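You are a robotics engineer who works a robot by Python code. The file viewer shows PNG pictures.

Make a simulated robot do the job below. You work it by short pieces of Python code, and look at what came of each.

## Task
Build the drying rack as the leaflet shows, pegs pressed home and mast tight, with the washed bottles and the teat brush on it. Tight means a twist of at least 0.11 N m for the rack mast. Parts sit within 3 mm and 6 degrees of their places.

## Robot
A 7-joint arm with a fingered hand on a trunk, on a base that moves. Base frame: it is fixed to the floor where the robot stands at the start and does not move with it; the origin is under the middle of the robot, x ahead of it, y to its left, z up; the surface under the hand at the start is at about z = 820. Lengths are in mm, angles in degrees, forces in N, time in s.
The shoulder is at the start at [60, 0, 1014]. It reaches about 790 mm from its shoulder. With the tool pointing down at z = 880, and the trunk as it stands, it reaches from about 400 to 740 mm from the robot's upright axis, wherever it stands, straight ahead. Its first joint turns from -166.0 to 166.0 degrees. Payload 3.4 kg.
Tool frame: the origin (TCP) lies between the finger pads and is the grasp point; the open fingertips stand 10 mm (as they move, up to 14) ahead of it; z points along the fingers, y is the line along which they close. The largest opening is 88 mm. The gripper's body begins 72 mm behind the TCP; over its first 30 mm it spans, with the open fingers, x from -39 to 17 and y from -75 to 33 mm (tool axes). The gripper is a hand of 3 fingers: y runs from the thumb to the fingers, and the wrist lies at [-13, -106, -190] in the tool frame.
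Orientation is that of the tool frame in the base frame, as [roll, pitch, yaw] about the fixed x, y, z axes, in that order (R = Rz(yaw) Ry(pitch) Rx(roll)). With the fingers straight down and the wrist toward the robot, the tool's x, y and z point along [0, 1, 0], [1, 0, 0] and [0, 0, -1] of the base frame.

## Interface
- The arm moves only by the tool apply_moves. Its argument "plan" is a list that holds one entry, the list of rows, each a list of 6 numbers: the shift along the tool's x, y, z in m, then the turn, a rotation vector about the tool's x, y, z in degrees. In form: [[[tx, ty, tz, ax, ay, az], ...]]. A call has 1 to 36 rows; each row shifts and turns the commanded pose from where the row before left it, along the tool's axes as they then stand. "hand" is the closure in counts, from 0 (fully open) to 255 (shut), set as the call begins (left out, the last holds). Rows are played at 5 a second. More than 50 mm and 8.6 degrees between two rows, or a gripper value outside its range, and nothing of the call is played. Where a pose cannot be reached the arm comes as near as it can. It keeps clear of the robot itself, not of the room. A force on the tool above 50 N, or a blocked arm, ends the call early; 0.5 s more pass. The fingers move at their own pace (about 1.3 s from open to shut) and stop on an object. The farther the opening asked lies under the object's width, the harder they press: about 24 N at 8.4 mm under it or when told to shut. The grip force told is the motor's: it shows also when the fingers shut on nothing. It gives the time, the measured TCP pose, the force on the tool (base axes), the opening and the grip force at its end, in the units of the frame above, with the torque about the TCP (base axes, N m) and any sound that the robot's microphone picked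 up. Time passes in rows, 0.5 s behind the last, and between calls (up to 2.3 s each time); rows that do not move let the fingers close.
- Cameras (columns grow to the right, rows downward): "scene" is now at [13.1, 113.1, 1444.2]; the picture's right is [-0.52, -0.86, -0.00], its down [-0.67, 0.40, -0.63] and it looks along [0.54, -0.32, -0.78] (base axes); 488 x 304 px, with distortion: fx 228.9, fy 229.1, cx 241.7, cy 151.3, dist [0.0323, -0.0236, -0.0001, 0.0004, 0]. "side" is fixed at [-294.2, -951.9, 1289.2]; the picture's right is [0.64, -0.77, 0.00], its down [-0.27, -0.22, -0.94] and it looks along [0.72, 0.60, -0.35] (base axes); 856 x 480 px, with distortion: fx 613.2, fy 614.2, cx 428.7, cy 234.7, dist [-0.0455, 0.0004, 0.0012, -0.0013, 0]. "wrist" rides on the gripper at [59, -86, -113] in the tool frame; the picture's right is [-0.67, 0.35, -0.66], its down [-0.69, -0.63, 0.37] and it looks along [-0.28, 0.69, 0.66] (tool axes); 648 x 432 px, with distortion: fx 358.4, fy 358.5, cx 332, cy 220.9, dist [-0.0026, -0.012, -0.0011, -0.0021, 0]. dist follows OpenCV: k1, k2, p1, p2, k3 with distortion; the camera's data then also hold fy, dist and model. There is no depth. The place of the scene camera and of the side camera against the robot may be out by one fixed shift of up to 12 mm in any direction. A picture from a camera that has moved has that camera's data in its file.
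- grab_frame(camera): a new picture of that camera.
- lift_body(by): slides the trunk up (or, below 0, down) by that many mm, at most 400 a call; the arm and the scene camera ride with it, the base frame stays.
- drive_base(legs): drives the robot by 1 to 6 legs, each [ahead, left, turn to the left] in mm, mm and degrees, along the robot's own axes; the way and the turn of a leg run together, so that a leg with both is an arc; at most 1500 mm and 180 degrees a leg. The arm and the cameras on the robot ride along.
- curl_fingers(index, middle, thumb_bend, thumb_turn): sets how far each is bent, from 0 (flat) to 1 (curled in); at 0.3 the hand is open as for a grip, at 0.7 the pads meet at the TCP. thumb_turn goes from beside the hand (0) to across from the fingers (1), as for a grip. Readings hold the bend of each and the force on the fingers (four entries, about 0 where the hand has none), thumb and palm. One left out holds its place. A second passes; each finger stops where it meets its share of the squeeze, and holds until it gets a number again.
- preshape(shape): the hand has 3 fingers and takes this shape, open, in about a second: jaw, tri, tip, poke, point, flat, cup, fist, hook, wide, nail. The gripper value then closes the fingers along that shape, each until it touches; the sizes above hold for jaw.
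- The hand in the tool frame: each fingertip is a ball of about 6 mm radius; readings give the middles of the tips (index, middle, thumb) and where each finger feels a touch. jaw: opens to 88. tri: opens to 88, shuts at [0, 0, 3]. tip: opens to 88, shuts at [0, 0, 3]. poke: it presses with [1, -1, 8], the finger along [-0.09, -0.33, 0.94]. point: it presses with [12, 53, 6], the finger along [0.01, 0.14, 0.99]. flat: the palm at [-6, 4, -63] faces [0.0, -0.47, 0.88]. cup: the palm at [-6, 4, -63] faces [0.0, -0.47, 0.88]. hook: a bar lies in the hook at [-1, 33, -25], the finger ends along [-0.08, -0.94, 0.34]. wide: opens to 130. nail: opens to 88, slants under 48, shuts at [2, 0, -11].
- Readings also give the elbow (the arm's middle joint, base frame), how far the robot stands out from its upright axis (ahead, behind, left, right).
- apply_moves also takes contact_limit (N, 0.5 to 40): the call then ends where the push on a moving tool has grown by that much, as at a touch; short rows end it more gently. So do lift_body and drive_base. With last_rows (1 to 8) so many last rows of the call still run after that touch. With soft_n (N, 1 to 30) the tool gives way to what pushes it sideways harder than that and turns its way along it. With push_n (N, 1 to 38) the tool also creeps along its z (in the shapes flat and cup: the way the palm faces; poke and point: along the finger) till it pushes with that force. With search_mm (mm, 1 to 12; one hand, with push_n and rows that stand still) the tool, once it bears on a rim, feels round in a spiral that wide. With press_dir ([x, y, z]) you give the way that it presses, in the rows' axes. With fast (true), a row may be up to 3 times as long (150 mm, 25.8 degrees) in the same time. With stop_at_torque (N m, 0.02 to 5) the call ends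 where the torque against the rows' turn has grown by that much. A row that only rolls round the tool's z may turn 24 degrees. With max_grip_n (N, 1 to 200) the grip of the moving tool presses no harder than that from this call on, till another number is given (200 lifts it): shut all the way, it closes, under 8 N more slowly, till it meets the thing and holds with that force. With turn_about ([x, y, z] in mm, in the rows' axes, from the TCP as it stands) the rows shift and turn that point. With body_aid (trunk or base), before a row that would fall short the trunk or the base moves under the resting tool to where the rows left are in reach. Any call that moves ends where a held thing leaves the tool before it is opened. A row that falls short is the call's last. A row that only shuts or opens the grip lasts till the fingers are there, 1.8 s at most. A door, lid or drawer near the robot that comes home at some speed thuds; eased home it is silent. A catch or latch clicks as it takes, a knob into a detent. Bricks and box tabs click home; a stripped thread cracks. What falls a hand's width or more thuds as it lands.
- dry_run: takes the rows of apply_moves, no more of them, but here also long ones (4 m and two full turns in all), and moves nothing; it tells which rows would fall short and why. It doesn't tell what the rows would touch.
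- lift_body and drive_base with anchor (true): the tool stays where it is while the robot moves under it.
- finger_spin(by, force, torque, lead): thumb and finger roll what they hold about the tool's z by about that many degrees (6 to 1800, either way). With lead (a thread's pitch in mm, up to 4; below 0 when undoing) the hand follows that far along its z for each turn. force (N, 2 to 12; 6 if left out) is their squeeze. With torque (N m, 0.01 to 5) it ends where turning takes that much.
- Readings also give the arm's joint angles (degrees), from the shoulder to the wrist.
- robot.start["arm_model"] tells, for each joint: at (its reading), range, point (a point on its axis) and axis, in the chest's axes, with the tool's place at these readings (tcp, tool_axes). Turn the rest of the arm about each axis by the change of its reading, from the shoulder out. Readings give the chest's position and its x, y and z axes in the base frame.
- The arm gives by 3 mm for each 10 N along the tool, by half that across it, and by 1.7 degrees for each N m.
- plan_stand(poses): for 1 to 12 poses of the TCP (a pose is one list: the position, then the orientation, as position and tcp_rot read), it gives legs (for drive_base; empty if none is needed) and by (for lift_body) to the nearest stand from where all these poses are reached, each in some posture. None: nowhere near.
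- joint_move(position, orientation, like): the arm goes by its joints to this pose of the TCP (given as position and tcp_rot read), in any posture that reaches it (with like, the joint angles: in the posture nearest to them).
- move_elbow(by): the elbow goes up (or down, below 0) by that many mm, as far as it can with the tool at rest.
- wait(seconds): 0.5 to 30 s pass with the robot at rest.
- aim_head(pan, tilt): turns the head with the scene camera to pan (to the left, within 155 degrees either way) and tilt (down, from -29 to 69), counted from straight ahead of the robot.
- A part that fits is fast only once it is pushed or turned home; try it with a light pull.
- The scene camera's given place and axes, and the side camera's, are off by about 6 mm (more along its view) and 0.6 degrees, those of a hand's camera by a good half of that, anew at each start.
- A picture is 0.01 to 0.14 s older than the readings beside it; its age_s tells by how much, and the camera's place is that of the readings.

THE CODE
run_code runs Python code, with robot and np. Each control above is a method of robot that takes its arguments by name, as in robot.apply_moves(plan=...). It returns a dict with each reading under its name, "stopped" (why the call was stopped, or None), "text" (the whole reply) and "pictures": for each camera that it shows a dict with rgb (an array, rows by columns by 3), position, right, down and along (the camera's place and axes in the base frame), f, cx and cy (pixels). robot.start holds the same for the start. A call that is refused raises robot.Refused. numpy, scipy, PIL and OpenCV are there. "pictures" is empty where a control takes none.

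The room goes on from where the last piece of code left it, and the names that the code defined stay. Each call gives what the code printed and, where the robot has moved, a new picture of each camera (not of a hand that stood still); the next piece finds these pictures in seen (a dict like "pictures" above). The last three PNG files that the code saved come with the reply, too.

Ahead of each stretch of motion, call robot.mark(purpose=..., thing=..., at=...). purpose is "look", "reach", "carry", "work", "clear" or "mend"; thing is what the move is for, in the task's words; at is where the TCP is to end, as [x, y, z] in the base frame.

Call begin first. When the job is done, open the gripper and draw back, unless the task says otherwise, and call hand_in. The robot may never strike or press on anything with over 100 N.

Request:
begin()

```text
The code runs in /workdir/runs/start0.
t: 0.0
position: [199.9, -318.7, 1076.0]
tcp_rot: [179.8, 0.0, 90.1]
contact_force: [0.5, 0.3, -0.2]
torque: [0.0, 0.01, 0.0]
grip_width: 87.3
grasp_force: 0.1
shape: jaw
bend: [0.3, 0.3, 0.3, 0.97]
finger forces: [0.0, 0.0, 0.0, 0.0, 0.0, 0.0]
fingertips: [[5.7, 49.5, 1.7], [-8.2, 49.8, 3.0], [-0.1, -50.1, 1.0]]
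joint angles: [-3.5, -17.7, -75.0, 100.7, 18.9, 72.9, -76.5]
elbow: [-8.6, -34.5, 1263.9]
trunk travel left (down, up): [-487.0, 103.0]
robot x, y, heading: [0.6, -1.0, -0.2]
stands out: [263.0, 245.0, 237.0, 375.0]
chest position: [-1.0, 0.1, 1013.4]
chest axes: [[1.0, 0.0, 0.001], [0.0, 1.0, -0.0001], [-0.001, 0.0001, 1.0]]
head pan, tilt: [-31.1, 51.2]
at 0 s; pictures: scene, wrist, side
```

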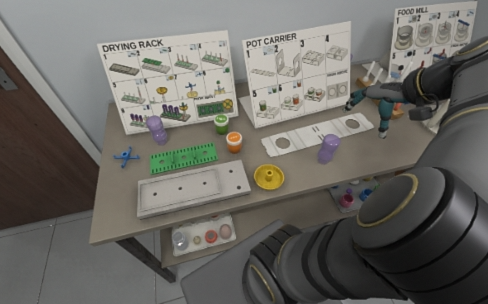

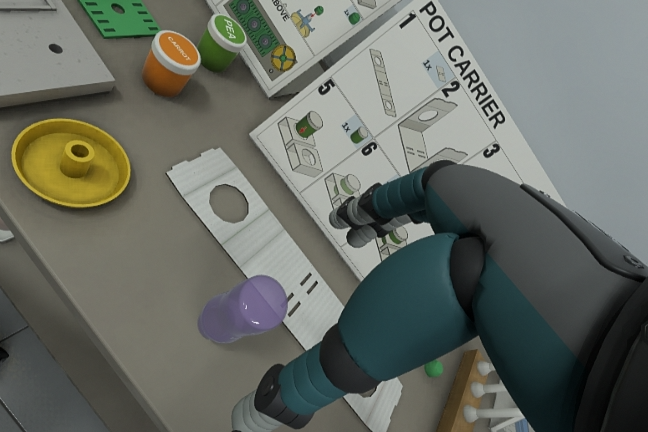

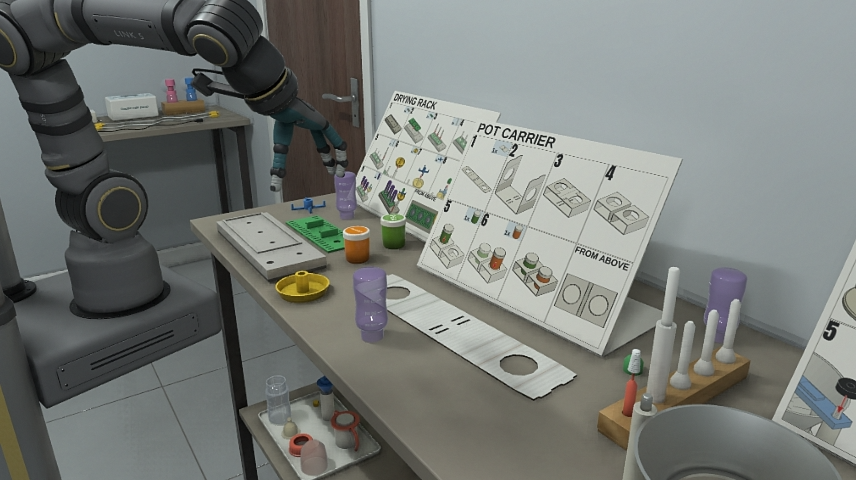

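```python
import cv2, json
from PIL import Image
print(robot.start.keys())
for k,v in robot.start['pictures'].items():
    print(k,{a:(b if a!='rgb' else b.shape) for a,b in v.items()})
print(robot.start['arm_model'])
def crop(img,x0,y0,x1,y1,s,name):
    c=img[y0:y1,x0:x1]
    c=cv2.resize(c,None,fx=s,fy=s,interpolation=cv2.INTER_CUBIC)
    Image.fromarray(c).save(name)
P=robot.start['pictures']
crop(P['scene']['rgb'],80,20,300,230,5,'a.png')
crop(P['side']['rgb'],200,80,520,340,4,'b.png')
crop(P['side']['rgb'],560,220,856,480,4,'c.png')
```

```text
dict_keys(['stopped', 'text', 't', 'position', 'tcp_rot', 'contact_force', 'torque', 'grip_width', 'grasp_force', 'shape', 'bend', 'finger forces', 'fingertips', 'joint angles', 'elbow', 'trunk travel left (down, up)', 'robot x, y, heading', 'stands out', 'chest position', 'chest axes', 'head pan, tilt', 'pictures', 'arm_model'])
scene {'position': array([  13.1,  113.1, 1444.2]), 'right': array([-5.165e-01, -8.563e-01, -4.000e-04]), 'down': array([-0.6671,  0.4027, -0.6268]), 'along': array([ 0.5369, -0.3235, -0.7792]), 'f': 228.9, 'cx': 241.7, 'cy': 151.3, 'fy': 229.1, 'dist': array([ 0.0323, -0.0236, -0.0001,  0.0004,  0.    ]), 'model': 'radial', 'age_s': 0.045, 'rgb': (304, 488, 3)}
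wrist {'position': array([ 111.7, -260.1, 1188.4]), 'right': array([ 0.3482, -0.669 ,  0.6566]), 'down': array([-0.6275, -0.6867, -0.3671]), 'along': array([ 0.6965, -0.2842, -0.6589]), 'f': 358.4, 'cx': 332.0, 'cy': 220.9, 'fy': 358.5, 'dist': array([-0.0026, -0.012 , -0.0011, -0.0021,  0.    ]), 'model': 'radial', 'age_s': 0.048, 'rgb': (432, 648, 3)}
side {'position': array([-294.2, -951.9, 1289.2]), 'right': array([ 0.6367, -0.7711,  0.    ]), 'down': array([-0.2684, -0.2216, -0.9375]), 'along': array([ 0.7229,  0.5969, -0.3481]), 'f': 613.2, 'cx': 428.7, 'cy': 234.7, 'fy': 614.2, 'dist': array([-0.0455,  0.0004,  0.0012, -0.0013,  0.    ]), 'model': 'radial', 'age_s': 0.105, 'rgb': (480, 856, 3)}
{'at': [-3.51, -17.65, -74.98, 100.72, 18.9, 72.9, -76.45], 'range': [[-164.0, 164.0], [-84.0, 118.0], [-147.0, 147.0], [2.0, 147.0], [-164.0, 164.0], [-115.0, 115.0], [-172.0, 172.0]], 'point': [[60.8, -0.1, -153.2], [61.0, -0.1, 0.3], [37.4, -1.5, 74.8], [-7.1, -37.4, 251.2], [20.1, -136.4, 273.8], [95.4, -332.6, 252.5], [137.4, -332.6, 196.6]], 'axis': [[-0.001, 0.0001, -1.0], [-0.0612, 0.9981, 0.0001], [-0.3018, -0.0186, 0.9532], [0.9031, 0.3149, 0.2921], [0.3564, -0.9289, -0.1004], [0.7767, 0.2349, 0.5844], [0.6012, 0.0005, -0.7991]], 'slides': [False, False, False, False, False, False, False], 'tcp': [201.1, -319.9, 62.7], 'tool_axes': [[-0.0008, 1.0, 0.0], [1.0, 0.0008, -0.0008], [-0.0008, 0.0, -1.0]]}
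at 0 s; pictures: a.png, b.png, c.png
```

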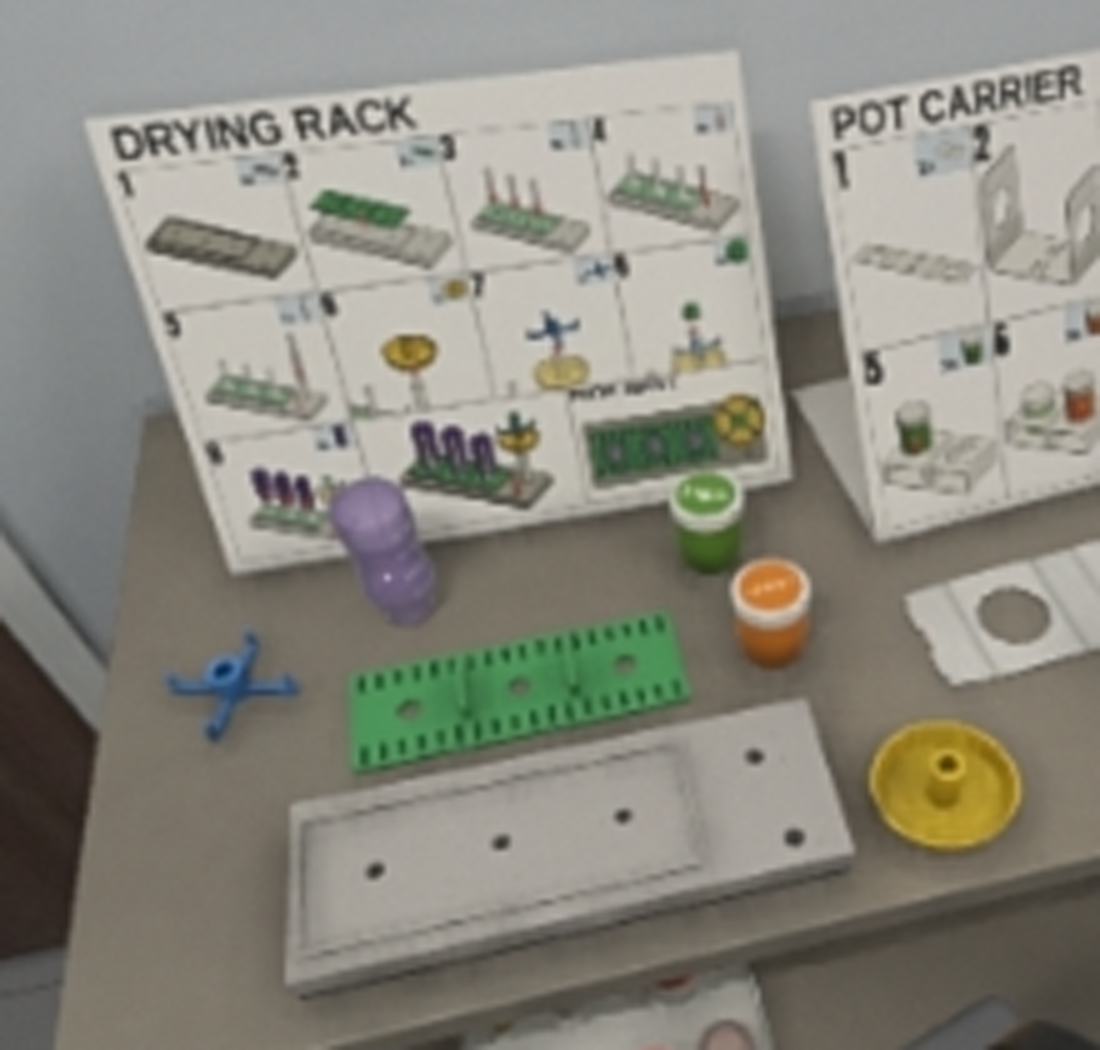

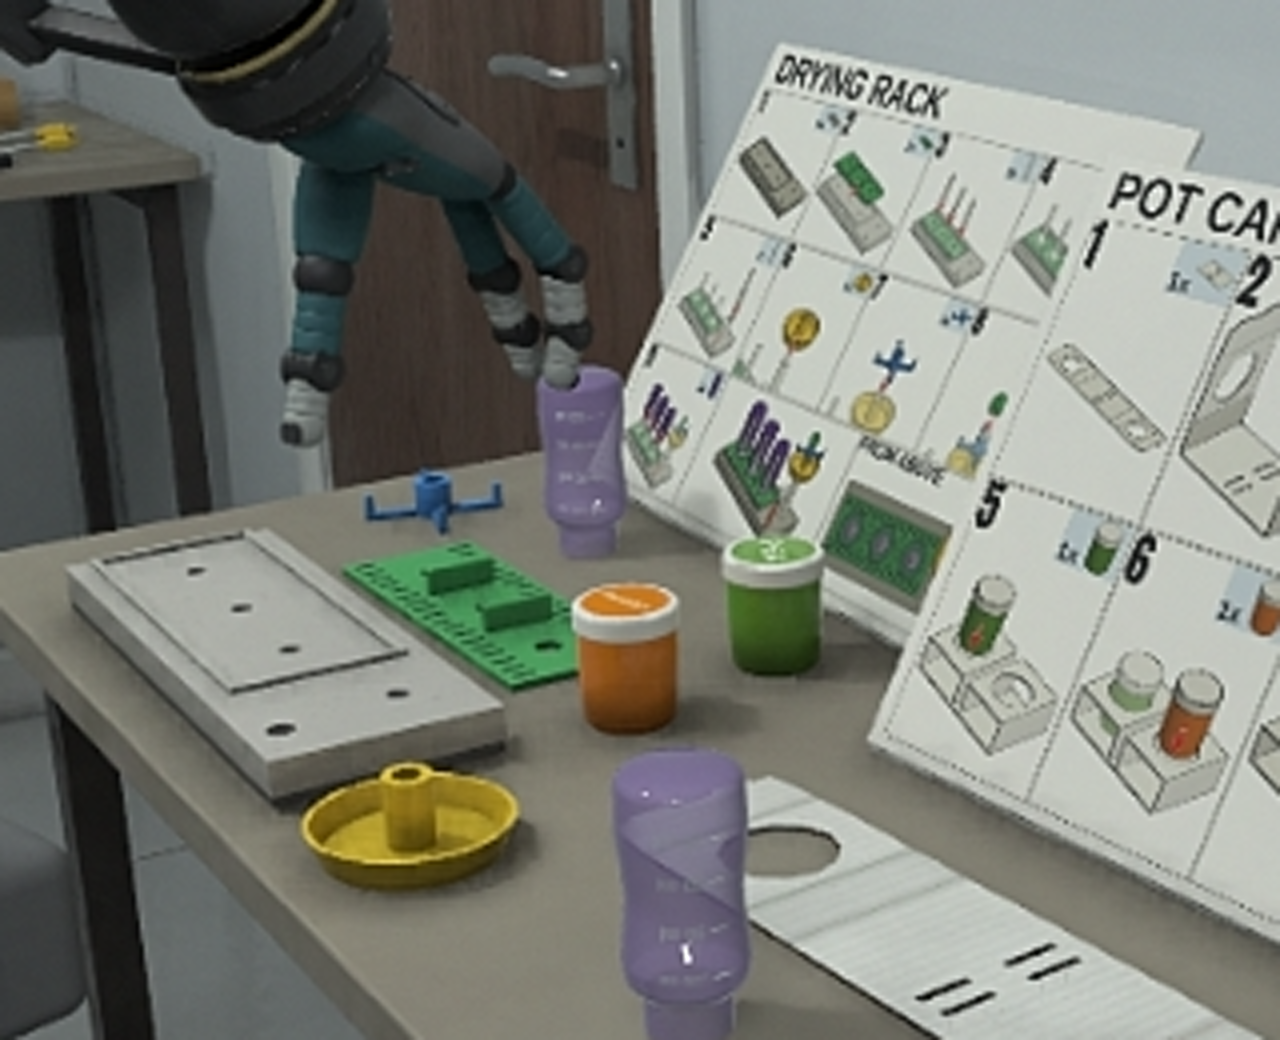

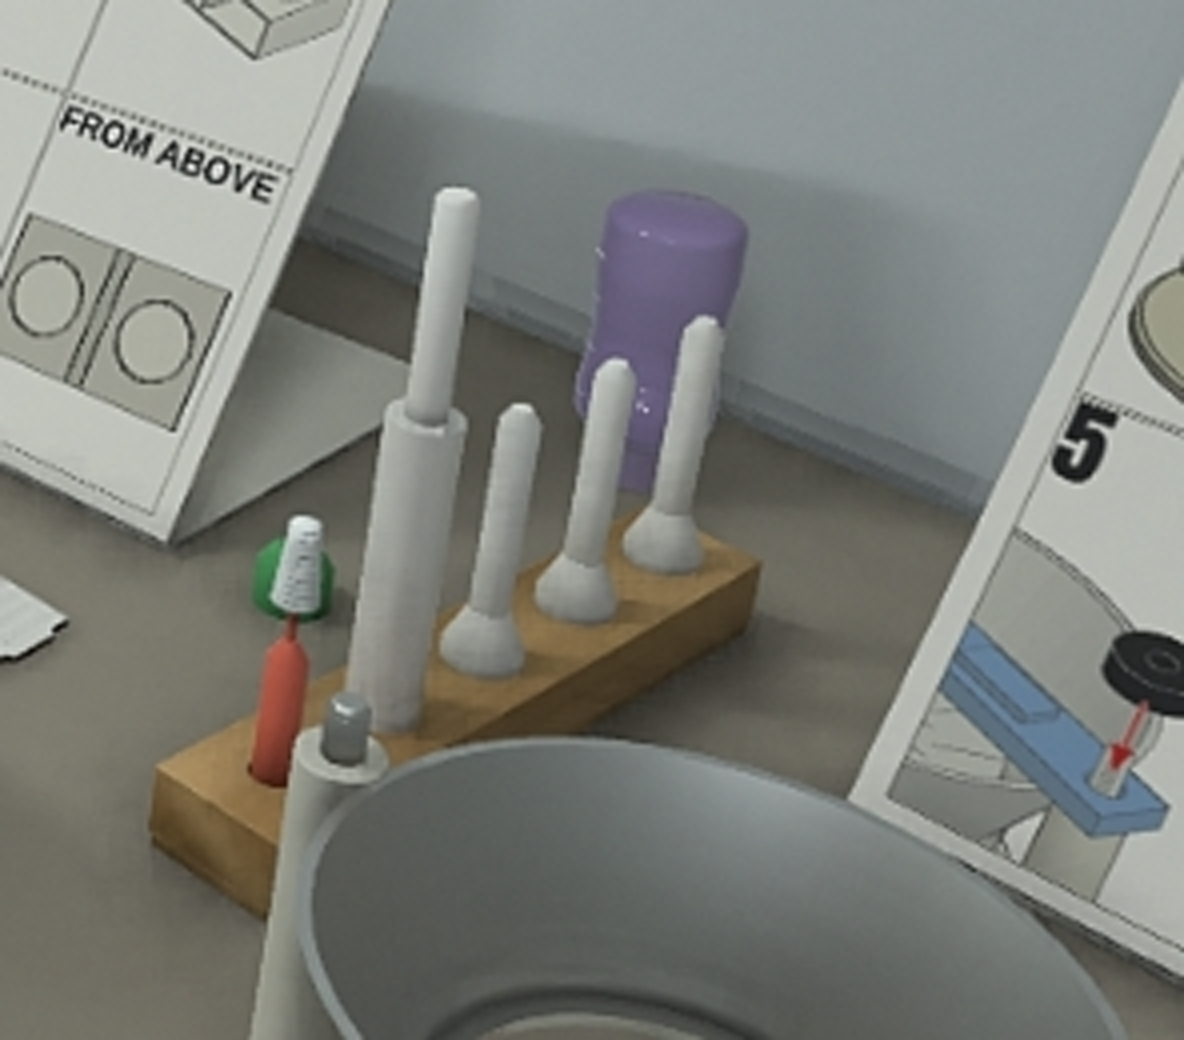

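```python
from scipy.spatial.transform import Rotation as Rot
from scipy.optimize import least_squares
np.set_printoptions(precision=1,suppress=True,linewidth=150)
def K(c): return np.array([[c['f'],0,c['cx']],[0,c.get('fy',c['f']),c['cy']],[0,0,1.]])
def Rc(c):
    R=np.array([c['right'],c['down'],c['along']],float)
    u,s,vt=np.linalg.svd(R); return u@vt
def ray(c,u,v):
    p=cv2.undistortPoints(np.array([[[u,v]]],float),K(c),np.array(c['dist'],float))[0,0]
    d=Rc(c).T@np.array([p[0],p[1],1.]); return np.array(c['position'],float),d/np.linalg.norm(d)
def onz(c,u,v,z):
    o,d=ray(c,u,v); return o+d*(z-o[2])/d[2]
def proj(c,X):
    X=np.atleast_2d(np.array(X,float)); Y=(X-np.array(c['position']))@Rc(c).T
    p,_=cv2.projectPoints(Y,np.zeros(3),np.zeros(3),K(c),np.array(c['dist'],float)); return p[:,0,:]
def tri(obs):
    A=np.zeros((3,3));b=np.zeros(3);rs=[]
    for c,u,v in obs:
        o,d=ray(c,u,v); M=np.eye(3)-np.outer(d,d); A+=M;b+=M@o; rs.append((o,M))
    X=np.linalg.solve(A,b); return X,[round(float(np.linalg.norm(M@(X-o))),1) for o,M in rs]
def uc(x,y,x0,y0,s): return (x0+(x+.5)/s-.5,y0+(y+.5)/s-.5)
S0,W0,D0=P['scene'],P['wrist'],P['side']
sa=lambda x,y:(S0,)+uc(x,y,80,20,5)
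sb=lambda x,y:(D0,)+uc(x,y,200,80,4)
sc=lambda x,y:(D0,)+uc(x,y,560,220,4)
pts={'h1':[sa(375,870),sb(196,571)],'h2':[sa(501,842),sb(241,608)],'h3':[sa(623,816),sb(289,649)],
'hfar':[sa(755,756),sb(398,693),(W0,55.5,48)],'hnear':[sa(794,837),sb(281,729)],
'dishtop':[sa(947,765),sb(405,773),(W0,80,151)],'crosstop':[sa(222,668),sb(431,476)],
'matH3':[sa(625,663),sb(547,646),(W0,117,8)],'carrot':[sa(771,584),sb(625,600),(W0,177,48)],'pea':[sa(706,492),sb(772,548),(W0,229,28)],
'bot1':[sa(370,508),sb(581,376)],'bot2':[(S0,332,140),sb(680,767),(W0,265,302)]}
for k,v in pts.items(): print(k,*tri(v))
print('cap',*tri([sc(292,578),(W0,434,368)]))
for n,p in dict(brush=(270,775),mast=(387,718),p1=(481,660),p2=(576,602),p3=(663,555)).items(): print(n,onz(*sc(*p),850))
print('bot3',onz(*sc(640,480),820))
crop(S0['rgb'],300,0,488,200,5,'a.png')
crop(W0['rgb'],180,0,420,120,5,'b.png')
```

```text
h1 [427.8 161.9 844.8] [5.1, 5.1]
h2 [407.   92.2 845.2] [5.1, 5.1]
h3 [385.4  22.5 845.5] [5.2, 5.2]
hfar [376.5 -65.5 845.3] [0.4, 10.4, 10.3]
hnear [319.4 -58.9 845.5] [5.3, 5.3]
dishtop [ 303.9 -160.8  855.5] [1.0, 10.0, 9.5]
crosstop [628.4 202.1 843.6] [4.5, 4.5]
matH3 [502.5 -31.4 823.3] [1.4, 10.1, 11.5]
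carrot [ 468.  -128.9  880.7] [2.2, 10.4, 12.2]
pea [ 569.7 -132.9  881. ] [2.4, 9.9, 11.4]
bot1 [638.1  74.7 923.6] [7.4, 7.4]
bot2 [ 271.4 -362.2  923. ] [2.8, 11.8, 9.1]
cap [ 432.1 -707.9  828.7] [7.7, 7.7]
brush [ 306.6 -754.6  850. ]
mast [ 355.4 -771.1  850. ]
p1 [ 403.9 -783.1  850. ]
p2 [ 456.6 -796.4  850. ]
p3 [ 504.7 -810.8  850. ]
bot3 [ 609.9 -779.1  820. ]
at 0 s; pictures: a.png, b.png
```

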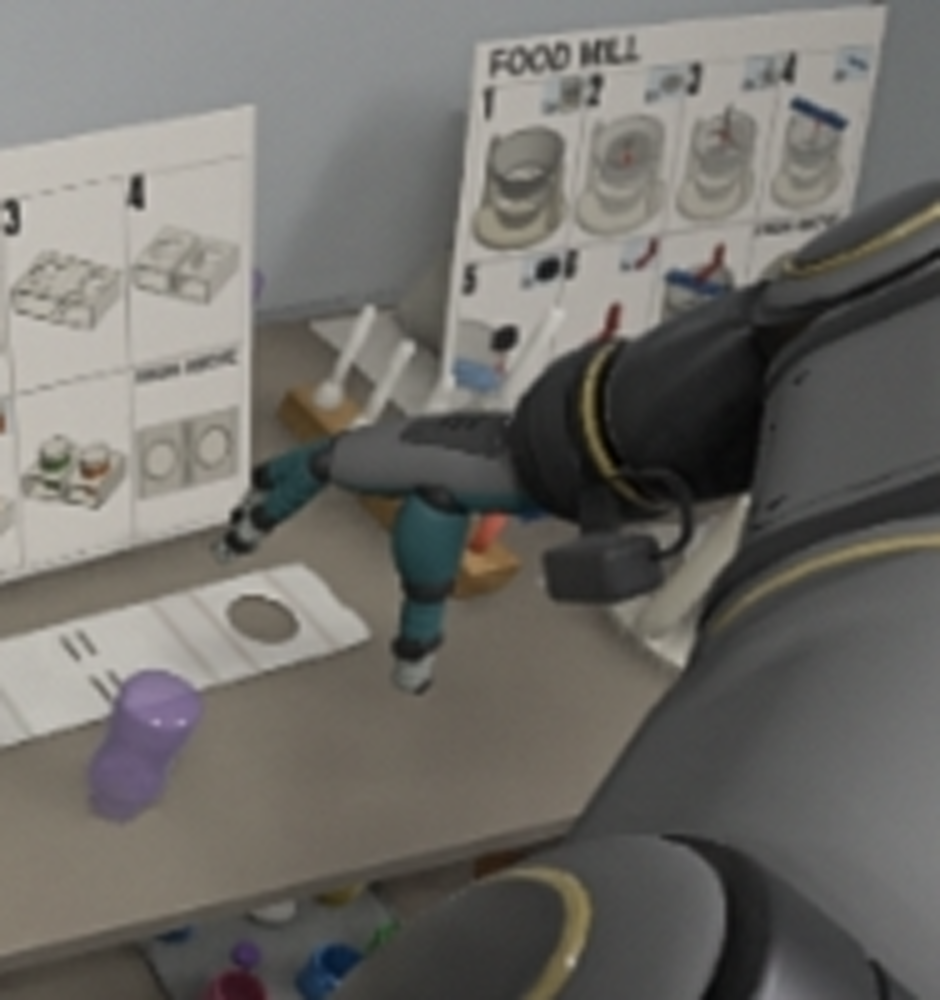

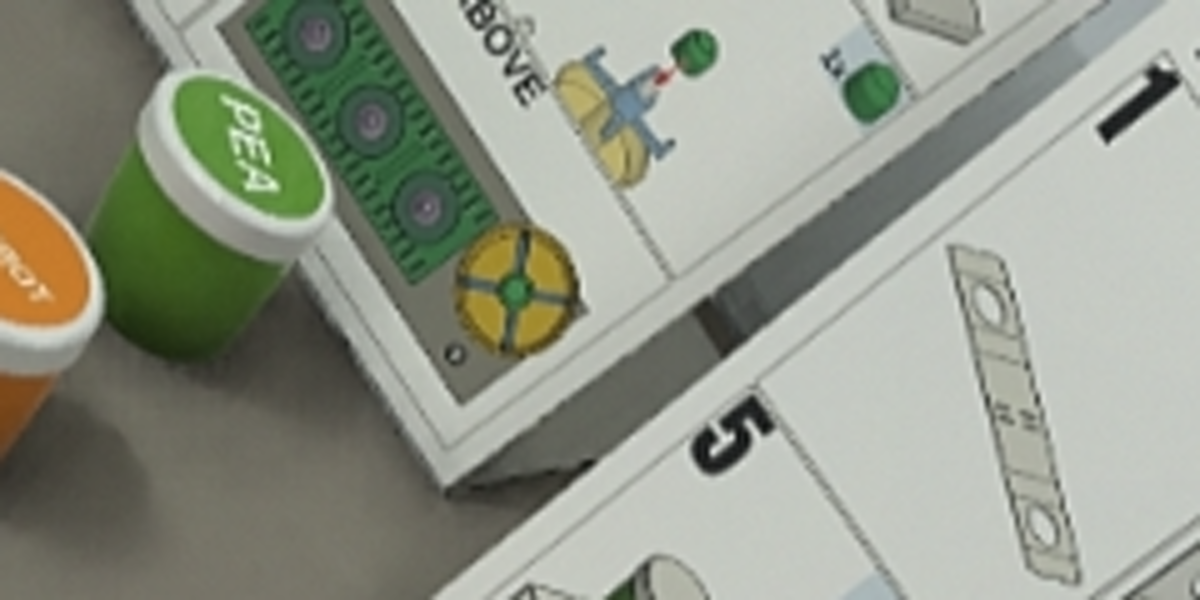

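```python
Image.fromarray(cv2.resize(S0['rgb'],None,fx=3,fy=3,interpolation=cv2.INTER_CUBIC)).save('a.png')
Image.fromarray(cv2.resize(D0['rgb'],None,fx=2,fy=2,interpolation=cv2.INTER_CUBIC)).save('b.png')
Image.fromarray(cv2.resize(W0['rgb'],None,fx=2,fy=2,interpolation=cv2.INTER_CUBIC)).save('c.png')
print([m for m in dir(robot) if not m.startswith('_')])
```

```text
['Refused', 'start']
at 0 s; pictures: a.png, b.png, c.png
```

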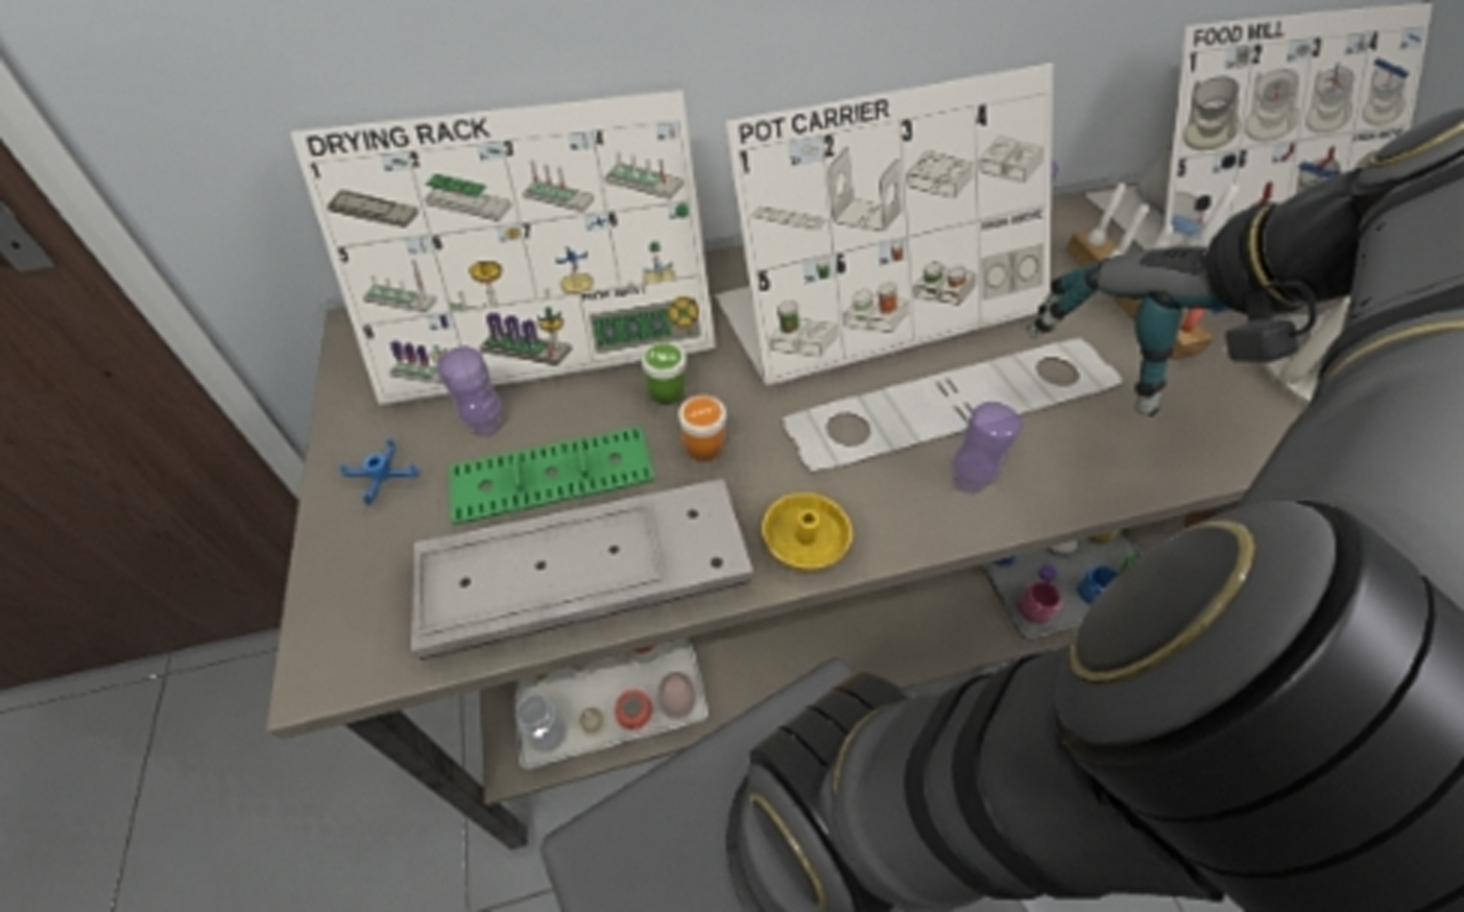

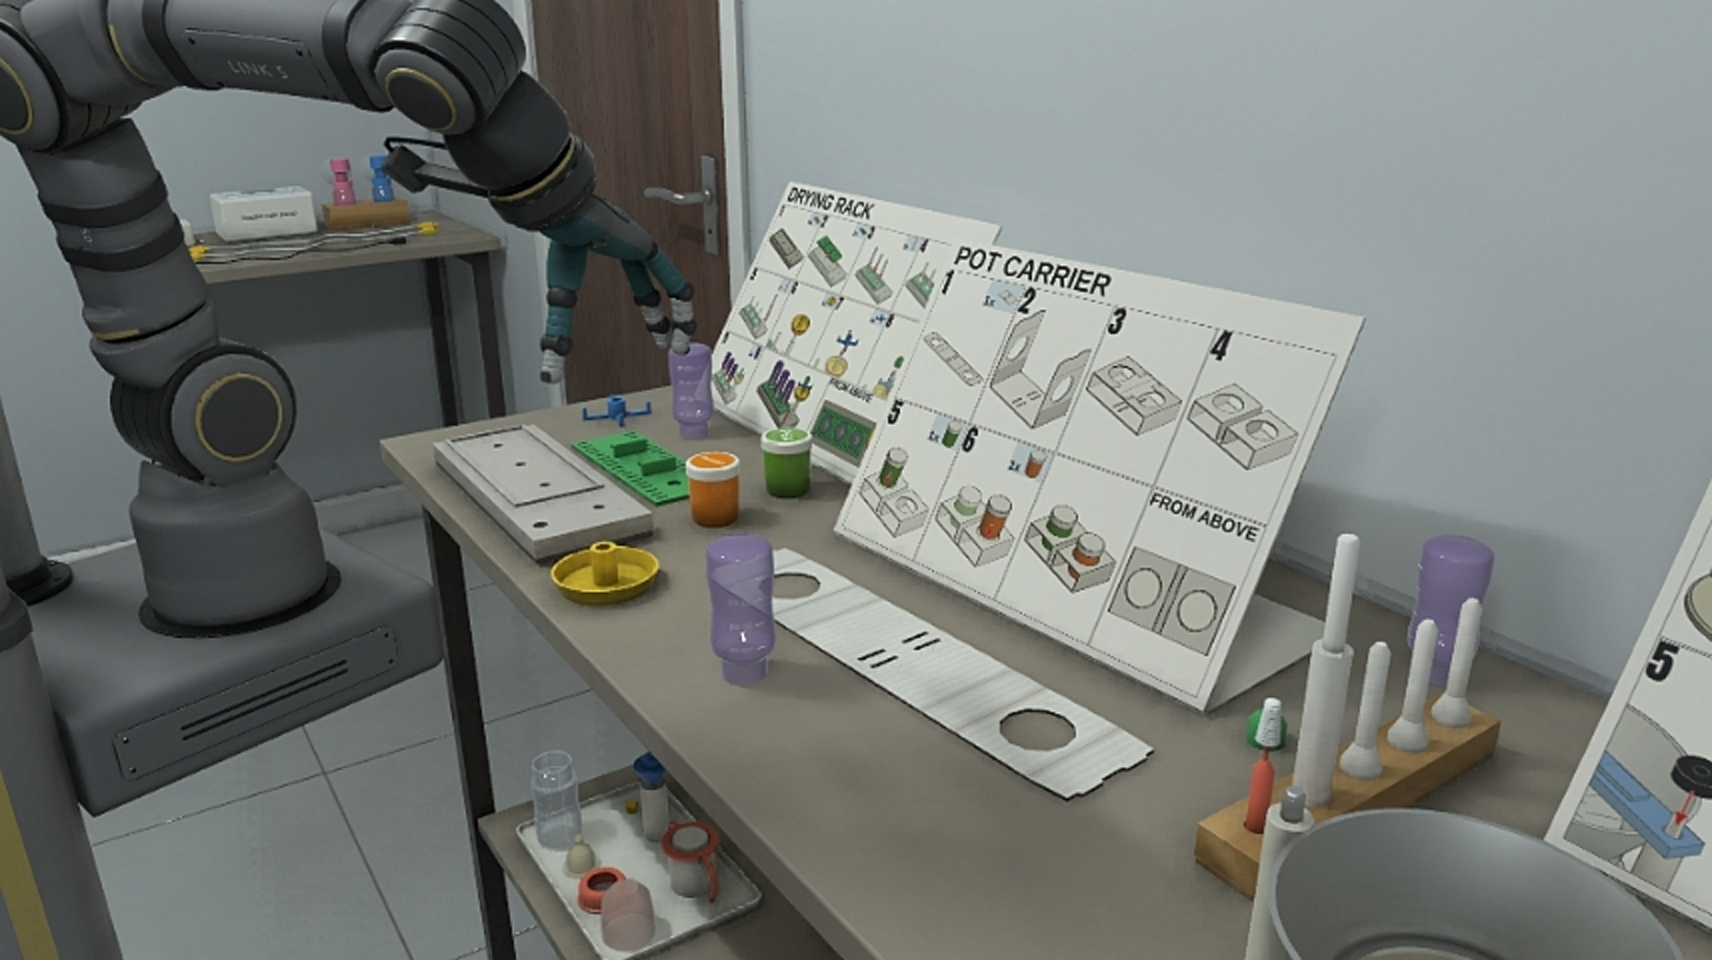

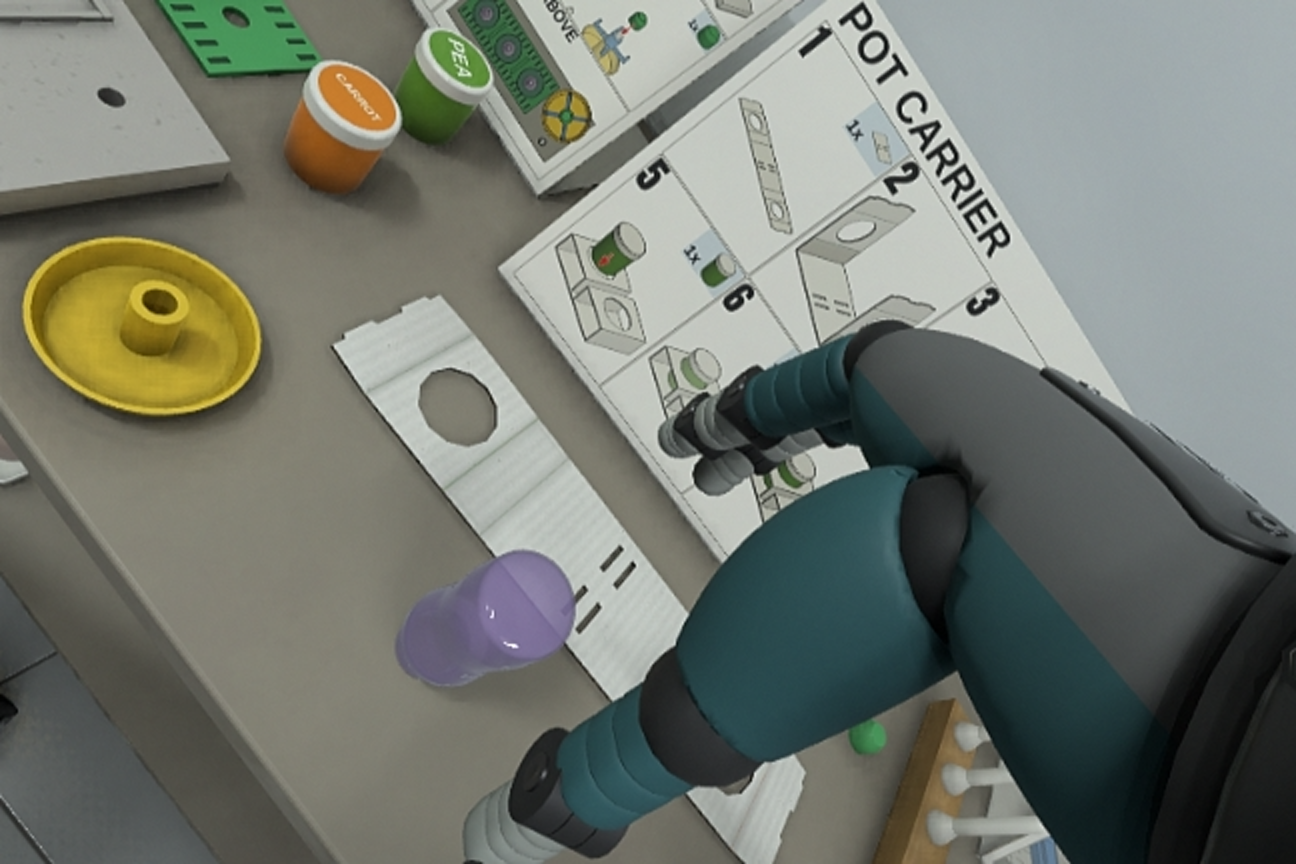

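```python
s3=lambda x,y:('S',)+uc(x,y,0,0,3)
d2=lambda x,y:('D',)+uc(x,y,0,0,2)
w2=lambda x,y:('W',)+uc(x,y,0,0,2)
sa=lambda x,y:('S',)+uc(x,y,80,20,5)
sb=lambda x,y:('D',)+uc(x,y,200,80,4)
sc=lambda x,y:('D',)+uc(x,y,560,220,4)
pts={'h1':[sa(375,870),sb(196,571)],'h2':[sa(501,842),sb(241,608)],'h3':[sa(623,816),sb(289,649)],
'hfar':[sa(755,756),sb(398,693),w2(111,97)],'hnear':[sa(794,837),sb(281,729)],
'dishtop':[sa(947,765),sb(405,773),w2(158,299)],'crosstop':[sa(222,668),sb(431,476)],
'matH3':[sa(625,663),sb(547,646),w2(235,17)],'carrot':[sa(771,584),sb(625,600),w2(357,97)],'pea':[sa(706,492),sb(772,548),w2(458,58)],
'cap':[sc(292,578),w2(868,737)],
'trayFR':[s3(724,481),d2(653,513),w2(230,161)],
'tabFL':[s3(268,727),d2(381,441)],
'L1TL':[s3(291,131),d2(790,181)],'L1TR':[s3(683,91),d2(999,224)],'L1BR':[s3(715,349),w2(538,193)],
'L2TR':[s3(1052,65),d2(1365,318)],'L2BL':[s3(767,381),d2(835,530),w2(499,269)],'L2BR':[s3(1047,309),d2(1205,711)],
'card1':[s3(848,429),w2(457,406),d2(792,585)],'card2':[s3(1058,371),d2(1037,729)],
'p3top':[s3(1120,187),d2(1472,602)],'p2top':[s3(1143,207),d2(1426,623)],'masttop':[s3(1235,187),d2(1348,538)],
'p3bell':[s3(1097,236),d2(1451,712),w2(968,737)],'p2bell':[d2(1408,736),w2(955,779)],'p1bell':[d2(1361,761),w2(940,828)],
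}
base={'S':S0,'D':D0,'W':W0}
def adj(c,p):
    c=dict(c); R=Rot.from_rotvec(np.radians(p[3:6])).as_matrix()
    c['position']=np.array(c['position'])+p[:3]
    for k in('right','down','along'): c[k]=R@np.array(c[k])
    return c
names=list(pts)
X0=np.array([tri([(base[c],u,v) for c,u,v in pts[n]])[0] for n in names])
def res(p):
    cams={k:adj(base[k],p[6*i:6*i+6]) for i,k in enumerate('SDW')}
    X=p[18:].reshape(-1,3); r=[]
    for n,x in zip(names,X):
        for c,u,v in pts[n]: r+=list((proj(cams[c],x)[0]-[u,v])/0.5)
    r+=list(p[:18]/np.array([7,7,7,.4,.4,.4]*2+[2.5,2.5,2.5,.3,.3,.3]))
    return np.array(r)
sol=least_squares(res,np.r_[np.zeros(18),X0.ravel()],loss='soft_l1')
np.set_printoptions(precision=2)
print(sol.x[:18].reshape(3,6),sol.cost)
cams0={k:adj(base[k],sol.x[6*i:6*i+6]) for i,k in enumerate('SDW')}
X=dict(zip(names,sol.x[18:].reshape(-1,3)))
e=[onz(cams0['S'],*uc(x,y,0,0,3),820) for x,y in[(268,727),(800,596),(1240,490)]]+[onz(cams0['D'],*uc(x,y,0,0,2),820) for x,y in[(381,441),(878,958)]]
print(np.array(e))
d=e[4]-e[0]; th=np.arctan2(-d[0],d[1]*-1)*-1; print(np.degrees(np.arctan2(d[1],d[0]))+90)
TH=np.radians(np.degrees(np.arctan2(d[1],d[0]))+90)
nn=np.array([np.cos(TH),np.sin(TH),0]); uu=np.array([np.sin(TH),-np.cos(TH),0])
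ab=lambda x:np.array([x@uu,x@nn,x[2]])
np.set_printoptions(precision=1)
for n in names: print(n,X[n],ab(X[n]),tri([(cams0[c],u,v) for c,u,v in pts[n]])[1])
print([ab(x) for x in e])
for n,p in dict(L3BL=(1545,838),L2foot=(1330,622),wall=(1560,665),wall2=(1290,555),bot3=(1440,675),bot2=(744,676),bot1=(693,433),blkNL=(1197,857),blkFR=(1499,742)).items(): x=onz(cams0['D'],*uc(*p,0,0,2),820); print(n,x,ab(x))
for n,p in dict(L3BL=(1160,300),L1BL=(379,403),tabBL=(329,309)).items(): x=onz(cams0['S'],*uc(*p,0,0,3),820); print(n,x,ab(x))
for z in (780,800): print('platform',z,onz(cams0['S'],*uc(545,850,0,0,3),z),onz(cams0['S'],*uc(842,660,0,0,3),z),onz(cams0['D'],*uc(438,592,0,0,2),z),onz(cams0['D'],*uc(70,700,0,0,2),z))
```

```text
[[-3.16  7.36 -2.94 -0.23  0.27  0.11]
 [-8.9   7.27 -5.23 -0.08  0.18  0.23]
 [ 1.18 -1.51  0.94  0.18 -0.12 -0.  ]] 11.726995098251468
[[ 378.82  360.13  820.  ]
 [ 243.3  -109.41  820.  ]
 [ 101.44 -602.11  820.  ]
 [ 368.86  333.93  820.  ]
 [  94.74 -626.81  820.  ]]
-16.058152729140758
h1 [416.6 169.1 838.6] [-277.7  353.6  838.6] [0.0, 0.0]
h2 [396.2  99.5 839.2] [-205.2  353.2  839.2] [0.1, 0.1]
h3 [375.   29.8 839.7] [-132.4  352.1  839.7] [0.1, 0.1]
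hfar [371.7 -60.1 840.4] [-45.  373.8 840.4] [0.2, 0.1, 0.2]
hnear [309.6 -51.8 839.8] [-35.9 311.8 839.8] [0.2, 0.2]
dishtop [ 299.6 -155.3  850.8] [ 66.3 330.9 850.8] [0.3, 0.1, 0.3]
crosstop [615.3 209.2 837.7] [-371.2  533.4  837.7] [0.3, 0.3]
matH3 [496.8 -26.3 819.3] [-112.2  484.7  819.3] [0.7, 0.7, 0.1]
carrot [ 462.1 -124.1  877.3] [ -8.6 478.4 877.3] [0.9, 0.5, 0.4]
pea [ 561.8 -128.1  878. ] [-32.4 575.3 878. ] [0.8, 0.2, 0.6]
cap [ 424.9 -700.4  827.2] [555.5 602.1 827.2] [0.1, 0.1]
trayFR [ 394.9 -110.5  839.4] [ -3.1 410.  839.4] [1.9, 1.1, 1.0]
tabFL [385.1 364.4 809. ] [-456.7  269.2  809. ] [0.2, 0.2]
L1TL [ 864.3  139.8 1081.2] [-373.4  791.9 1081.2] [0.5, 0.5]
L1TR [ 738.7 -261.8 1083.2] [  47.3  782.2 1083.2] [0.4, 0.4]
L1BR [ 597.8 -219.5  822.9] [ 45.5 635.2 822.9] [1.9, 1.9]
L2TR [ 573.9 -681.6 1082.4] [ 496.2  740.  1082.4] [0.6, 0.6]
L2BL [ 506.3 -242.2  821.4] [ 92.7 553.5 821.4] [2.2, 1.1, 1.1]
L2BR [ 428.9 -654.5  821.3] [510.3 593.2 821.3] [0.1, 0.1]
card1 [ 396.1 -286.   817.3] [165.3 459.7 817.3] [0.3, 1.1, 1.3]
card2 [ 335.1 -573.8  820.3] [458.8 480.7 820.3] [0.2, 0.2]
p3top [ 487.6 -800.8  930.7] [634.7 690.1 930.7] [0.5, 0.5]
p2top [ 438.3 -786.1  930.8] [634.2 638.7 930.8] [0.3, 0.3]
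masttop [ 339.5 -759.8 1014.5] [ 636.2  536.4 1014.5] [0.6, 0.6]
p3bell [ 484.9 -801.9  851.3] [636.5 687.8 851.3] [1.6, 1.2, 0.5]
p2bell [ 437.7 -788.1  850.6] [636.3 638.6 850.6] [0.2, 0.2]
p1bell [ 389.4 -774.   850.5] [636.1 588.3 850.5] [0.4, 0.4]
[array([-450.9,  264.4,  820. ]), array([ 37.8, 264.1, 820. ]), array([550.6, 264. , 820. ]), array([-422.9,  262.1,  820. ]), array([576.1, 264.4, 820. ])]
L3BL [ 426.9 -878.3  820. ] [725.9 653.2 820. ]
L2foot [ 622.6 -674.2  820. ] [475.7 784.8 820. ]
wall [ 665.2 -838.6  820. ] [621.9 871.2 820. ]
wall2 [ 730.  -598.4  820. ] [373.1 867.  820. ]
bot3 [ 590.5 -770.1  820. ] [576.7 780.5 820. ]
bot2 [ 257.9 -366.7  820. ] [281.1 349.3 820. ]
bot1 [618.8  74.8 820. ] [-243.   573.9  820. ]
blkNL [ 277.7 -720.2  820. ] [615.3 466.1 820. ]
blkFR [ 521.5 -828.8  820. ] [652.2 730.4 820. ]
L3BL [ 362.2 -806.   820. ] [674.3 571.1 820. ]
L1BL [721.1 183.8 820. ] [-376.1  642.1  820. ]
tabBL [934.7 198.8 820. ] [-449.5  843.2  820. ]
platform 780 [176.2 193.6 780. ] [ 179.7 -120.1  780. ] [233.    9.8 780. ] [-65.4  65.1 780. ]
platform 800 [171.2 191.4 800. ] [ 174.5 -112.8  800. ] [211.7 -28.1 800. ] [-74.8  25.  800. ]
at 0 s; pictures: none, as the robot has not moved
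```

```python
import pickle
LAST=robot.start; SHOTS=[]; LOG=[]
def pose(r=None):
    r=r or LAST
    return np.array(r['position'],float),Rot.from_euler('xyz',r['tcp_rot'],degrees=True)
def W(a,b,z): return a*uu+b*nn+np.array([0,0,z],float)
def Rdown(psi,tx=0,ty=0):
    # psi: direction of tool y, degrees to the left of the table's depth axis
    R=Rot.from_euler('xyz',[180,0,90+np.degrees(TH)+psi],degrees=True)
    return R*Rot.from_rotvec(np.radians([tx,ty,0]))
def psi_of(R):
    y=R.as_matrix()[:,1]; return np.degrees(np.arctan2(-(y@uu),y@nn))
def keep(r,tag=None):
    global LAST
    if 'position' in r: LAST=r
    LOG.append((tag,r.get('text')))
    if r.get('pictures'):
        SHOTS.append(dict(tag=tag,p=np.array(r['position']),rot=np.array(r['tcp_rot']),pics=r['pictures'],r={k:v for k,v in r.items() if k!='pictures'}))
    return r
def show(r,more=()):
    p,R=pose(r)
    print('t',r['t'],'stop:',r['stopped'],'| ab',ab(p),'psi %.1f'%psi_of(R),'z-axis',np.round(ab(R.as_matrix()[:,2])[:2]*57.3,1),'F',ab(np.array(r['contact_force'],float)),'T',r['torque'],'w',r['grip_width'],'gf',r['grasp_force'])
    for k in more: print('  ',k,r.get(k))
    for l in r['text'].splitlines():
        if any(s in l.lower() for s in('sound','click','short','heard','search','sank','rolled','touch')): print('   >',l)
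keep(robot.start,'start')
def rows_from(poses,p0,R0):
    rows=[]
    for p,R in poses:
        rows.append([float(v) for v in np.r_[R0.inv().apply(p-p0)/1000,np.degrees((R0.inv()*R).as_rotvec())]]); p0,R0=p,R
    return rows
def path(wps,start=None,v=45,w=8.0,blend=40,ease=True,vend=None):
    # smooth path through waypoints [(p,R)], corners rounded
    p0,R0=start or pose()
    pts=[(p0,R0)]+list(wps); D=[];k=v/w
    for (pa,Ra),(pb,Rb) in zip(pts,pts[1:]):
        rv=(Ra.inv()*Rb).as_rotvec(); L=max(np.linalg.norm(pb-pa),k*np.degrees(np.linalg.norm(rv)),1e-3); n=max(2,int(L))
        for i in range(n): D.append((pa+(pb-pa)*i/n,(Ra*Rot.from_rotvec(rv*i/n)).as_quat()))
    D.append((pts[-1][0],pts[-1][1].as_quat()))
    Pp=np.array([d[0] for d in D]);Q=np.array([d[1] for d in D])
    for i in range(1,len(Q)):
        if Q[i]@Q[i-1]<0: Q[i]*=-1
    N=len(Pp);P2=Pp.copy();Q2=Q.copy()
    for i in range(N):
        h=min(int(blend),i,N-1-i); P2[i]=Pp[i-h:i+h+1].mean(0); Q2[i]=Q[i-h:i+h+1].mean(0)
    Q2/=np.linalg.norm(Q2,axis=1)[:,None]; RR=Rot.from_quat(Q2)
    ds=np.maximum(np.linalg.norm(np.diff(P2,axis=0),axis=1),k*np.degrees((RR[:-1].inv()*RR[1:]).magnitude()))
    s=np.r_[0,np.cumsum(ds)];L=s[-1]
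    for n in range(1,200):
        wt=np.ones(n)
        if ease and n>=3:
            wt[0]=.5; wt[-1]=.35
            if n>=5: wt[-2]=.7
        if L*wt.max()/wt.sum()<=v: break
    ss=np.cumsum(wt)/wt.sum()*L; out=[]
    for x in ss:
        f=np.interp(x,s,np.arange(N)); i=min(int(f),N-2); t=f-i
        q=Q2[i]*(1-t)+Q2[i+1]*t; out.append((P2[i]*(1-t)+P2[i+1]*t,Rot.from_quat(q)))
    out[-1]=pts[-1]
    return rows_from(out,p0,R0),out
def go(wps,tag=None,start=None,v=45,w=8.0,blend=40,ease=True,still=0,**kw):
    global CMD
    rows,out=path(wps,start,v,w,blend,ease); rows+= [[0.]*6]*still
    while rows:
        r=keep(robot.apply_moves(plan=[rows[:36]],**kw),tag); rows=rows[36:]
        if r['stopped']: break
    CMD=wps[-1]; show(r); return r
def dry(wps,start=None):
    rows,out=path(wps,start); r=robot.dry_run(plan=[rows[:36]]); print(len(rows),r['text']); return r
CAMT=np.array([59,-86,-113.])
p,R=pose(); CAMp=R.inv().apply(np.array(W0['position'])-p); CAMR=np.array([R.inv().apply(W0[k]) for k in('right','down','along')])
print(CAMp,np.round(CAMR,4).tolist())
def wcam(p,R):
    c=dict(W0); c['position']=p+R.apply(CAMp)
    for i,k in enumerate(('right','down','along')): c[k]=R.apply(CAMR[i])
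    return c
for n,o in dict(shelf=[('S',)+uc(487,803,0,0,3),('D',)+uc(480,822,0,0,2)],plat=[('S',)+uc(842,660,0,0,3),('D',)+uc(438,592,0,0,2)],
   matFR=[sa(692,700),sb(513,688),w2(208,76)],matFL=[sa(353,772),sb(343,568)],matBL=[sa(349,676),sb(470,543)],matBR=[sa(672,613),w2(322,70)],
   rib1n=[sa(462,708),sb(429,569)],rib1f=[sa(455,661),sb(493,560)],rib2n=[sa(574,688),sb(483,604)],rib2f=[sa(567,642),sb(550,594)]).items():
    x,e=tri([(cams0[c],u,v) for c,u,v in o]); print(n,x,ab(x),e)
lf=np.array([X['L1TL'],X['L1TR'],X['L1BR'],W(-376,642,820)])
ims=[]
for a,b,z,ps in[(-40,380,1020,16),(-60,400,1000,16),(-20,400,1030,30),(-100,430,980,25)]:
    c=wcam(W(a,b,z),Rdown(ps)); im=W0['rgb'].copy()
    cv2.polylines(im,[proj(c,lf).astype(np.int32)],True,(255,0,0),2)
    for n in('h1','h2','h3','hfar','hnear','matH3','crosstop'): cv2.circle(im,tuple(int(t) for t in proj(c,X[n])[0]),5,(0,0,255),-1)
    ims.append(im)
Image.fromarray(np.vstack([np.hstack(ims[:2]),np.hstack(ims[2:])])).save('a.png')
dry([(W(-40,380,1020),Rdown(16)),(W(-185,485,900),Rdown(90)),(W(-185,485,830),Rdown(90))]);
```

```text
[  58.8  -87.7 -112.7] [[-0.6696, 0.3493, -0.6554], [-0.6856, -0.63, 0.3649], [-0.2854, 0.6937, 0.6613]]
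shelf [407.9 300.1 284.1] [-401.3  309.   284.1] [2.4, 2.4]
plat [ 167.8 -100.4  837.7] [ 50.1 189.1 837.7] [3.0, 3.0]
matFR [448.2 -52.8 816.6] [-73.3 445.3 816.6] [0.7, 0.7, 0.0]
matFL [507.8 160.9 817.1] [-295.1  443.5  817.1] [0.5, 0.5]
matBL [585.6 140.  816.9] [-296.5  524.   816.9] [0.1, 0.1]
matBR [520.7 -74.6 820. ] [-72.4 521.  820. ] [0.7, 0.7]
rib1n [508.4  84.  833.1] [-221.3  465.3  833.1] [1.1, 1.1]
rib1f [548.1  74.6 831. ] [-223.3  506.1  831. ] [0.6, 0.6]
rib2n [486.5  14.3 834.2] [-148.3  463.5  834.2] [2.1, 2.1]
rib2f [524.9   2.7 832.8] [-147.8  503.7  832.8] [0.6, 0.6]
19 every row is in reach
fingertips at the last pose, as now bent (base frame): [[526.0, 91.0, 827.0], [539.0, 88.0, 826.0], [503.0, -6.0, 828.0]]
at 0 s; pictures: scene, wrist, side, a.png
```

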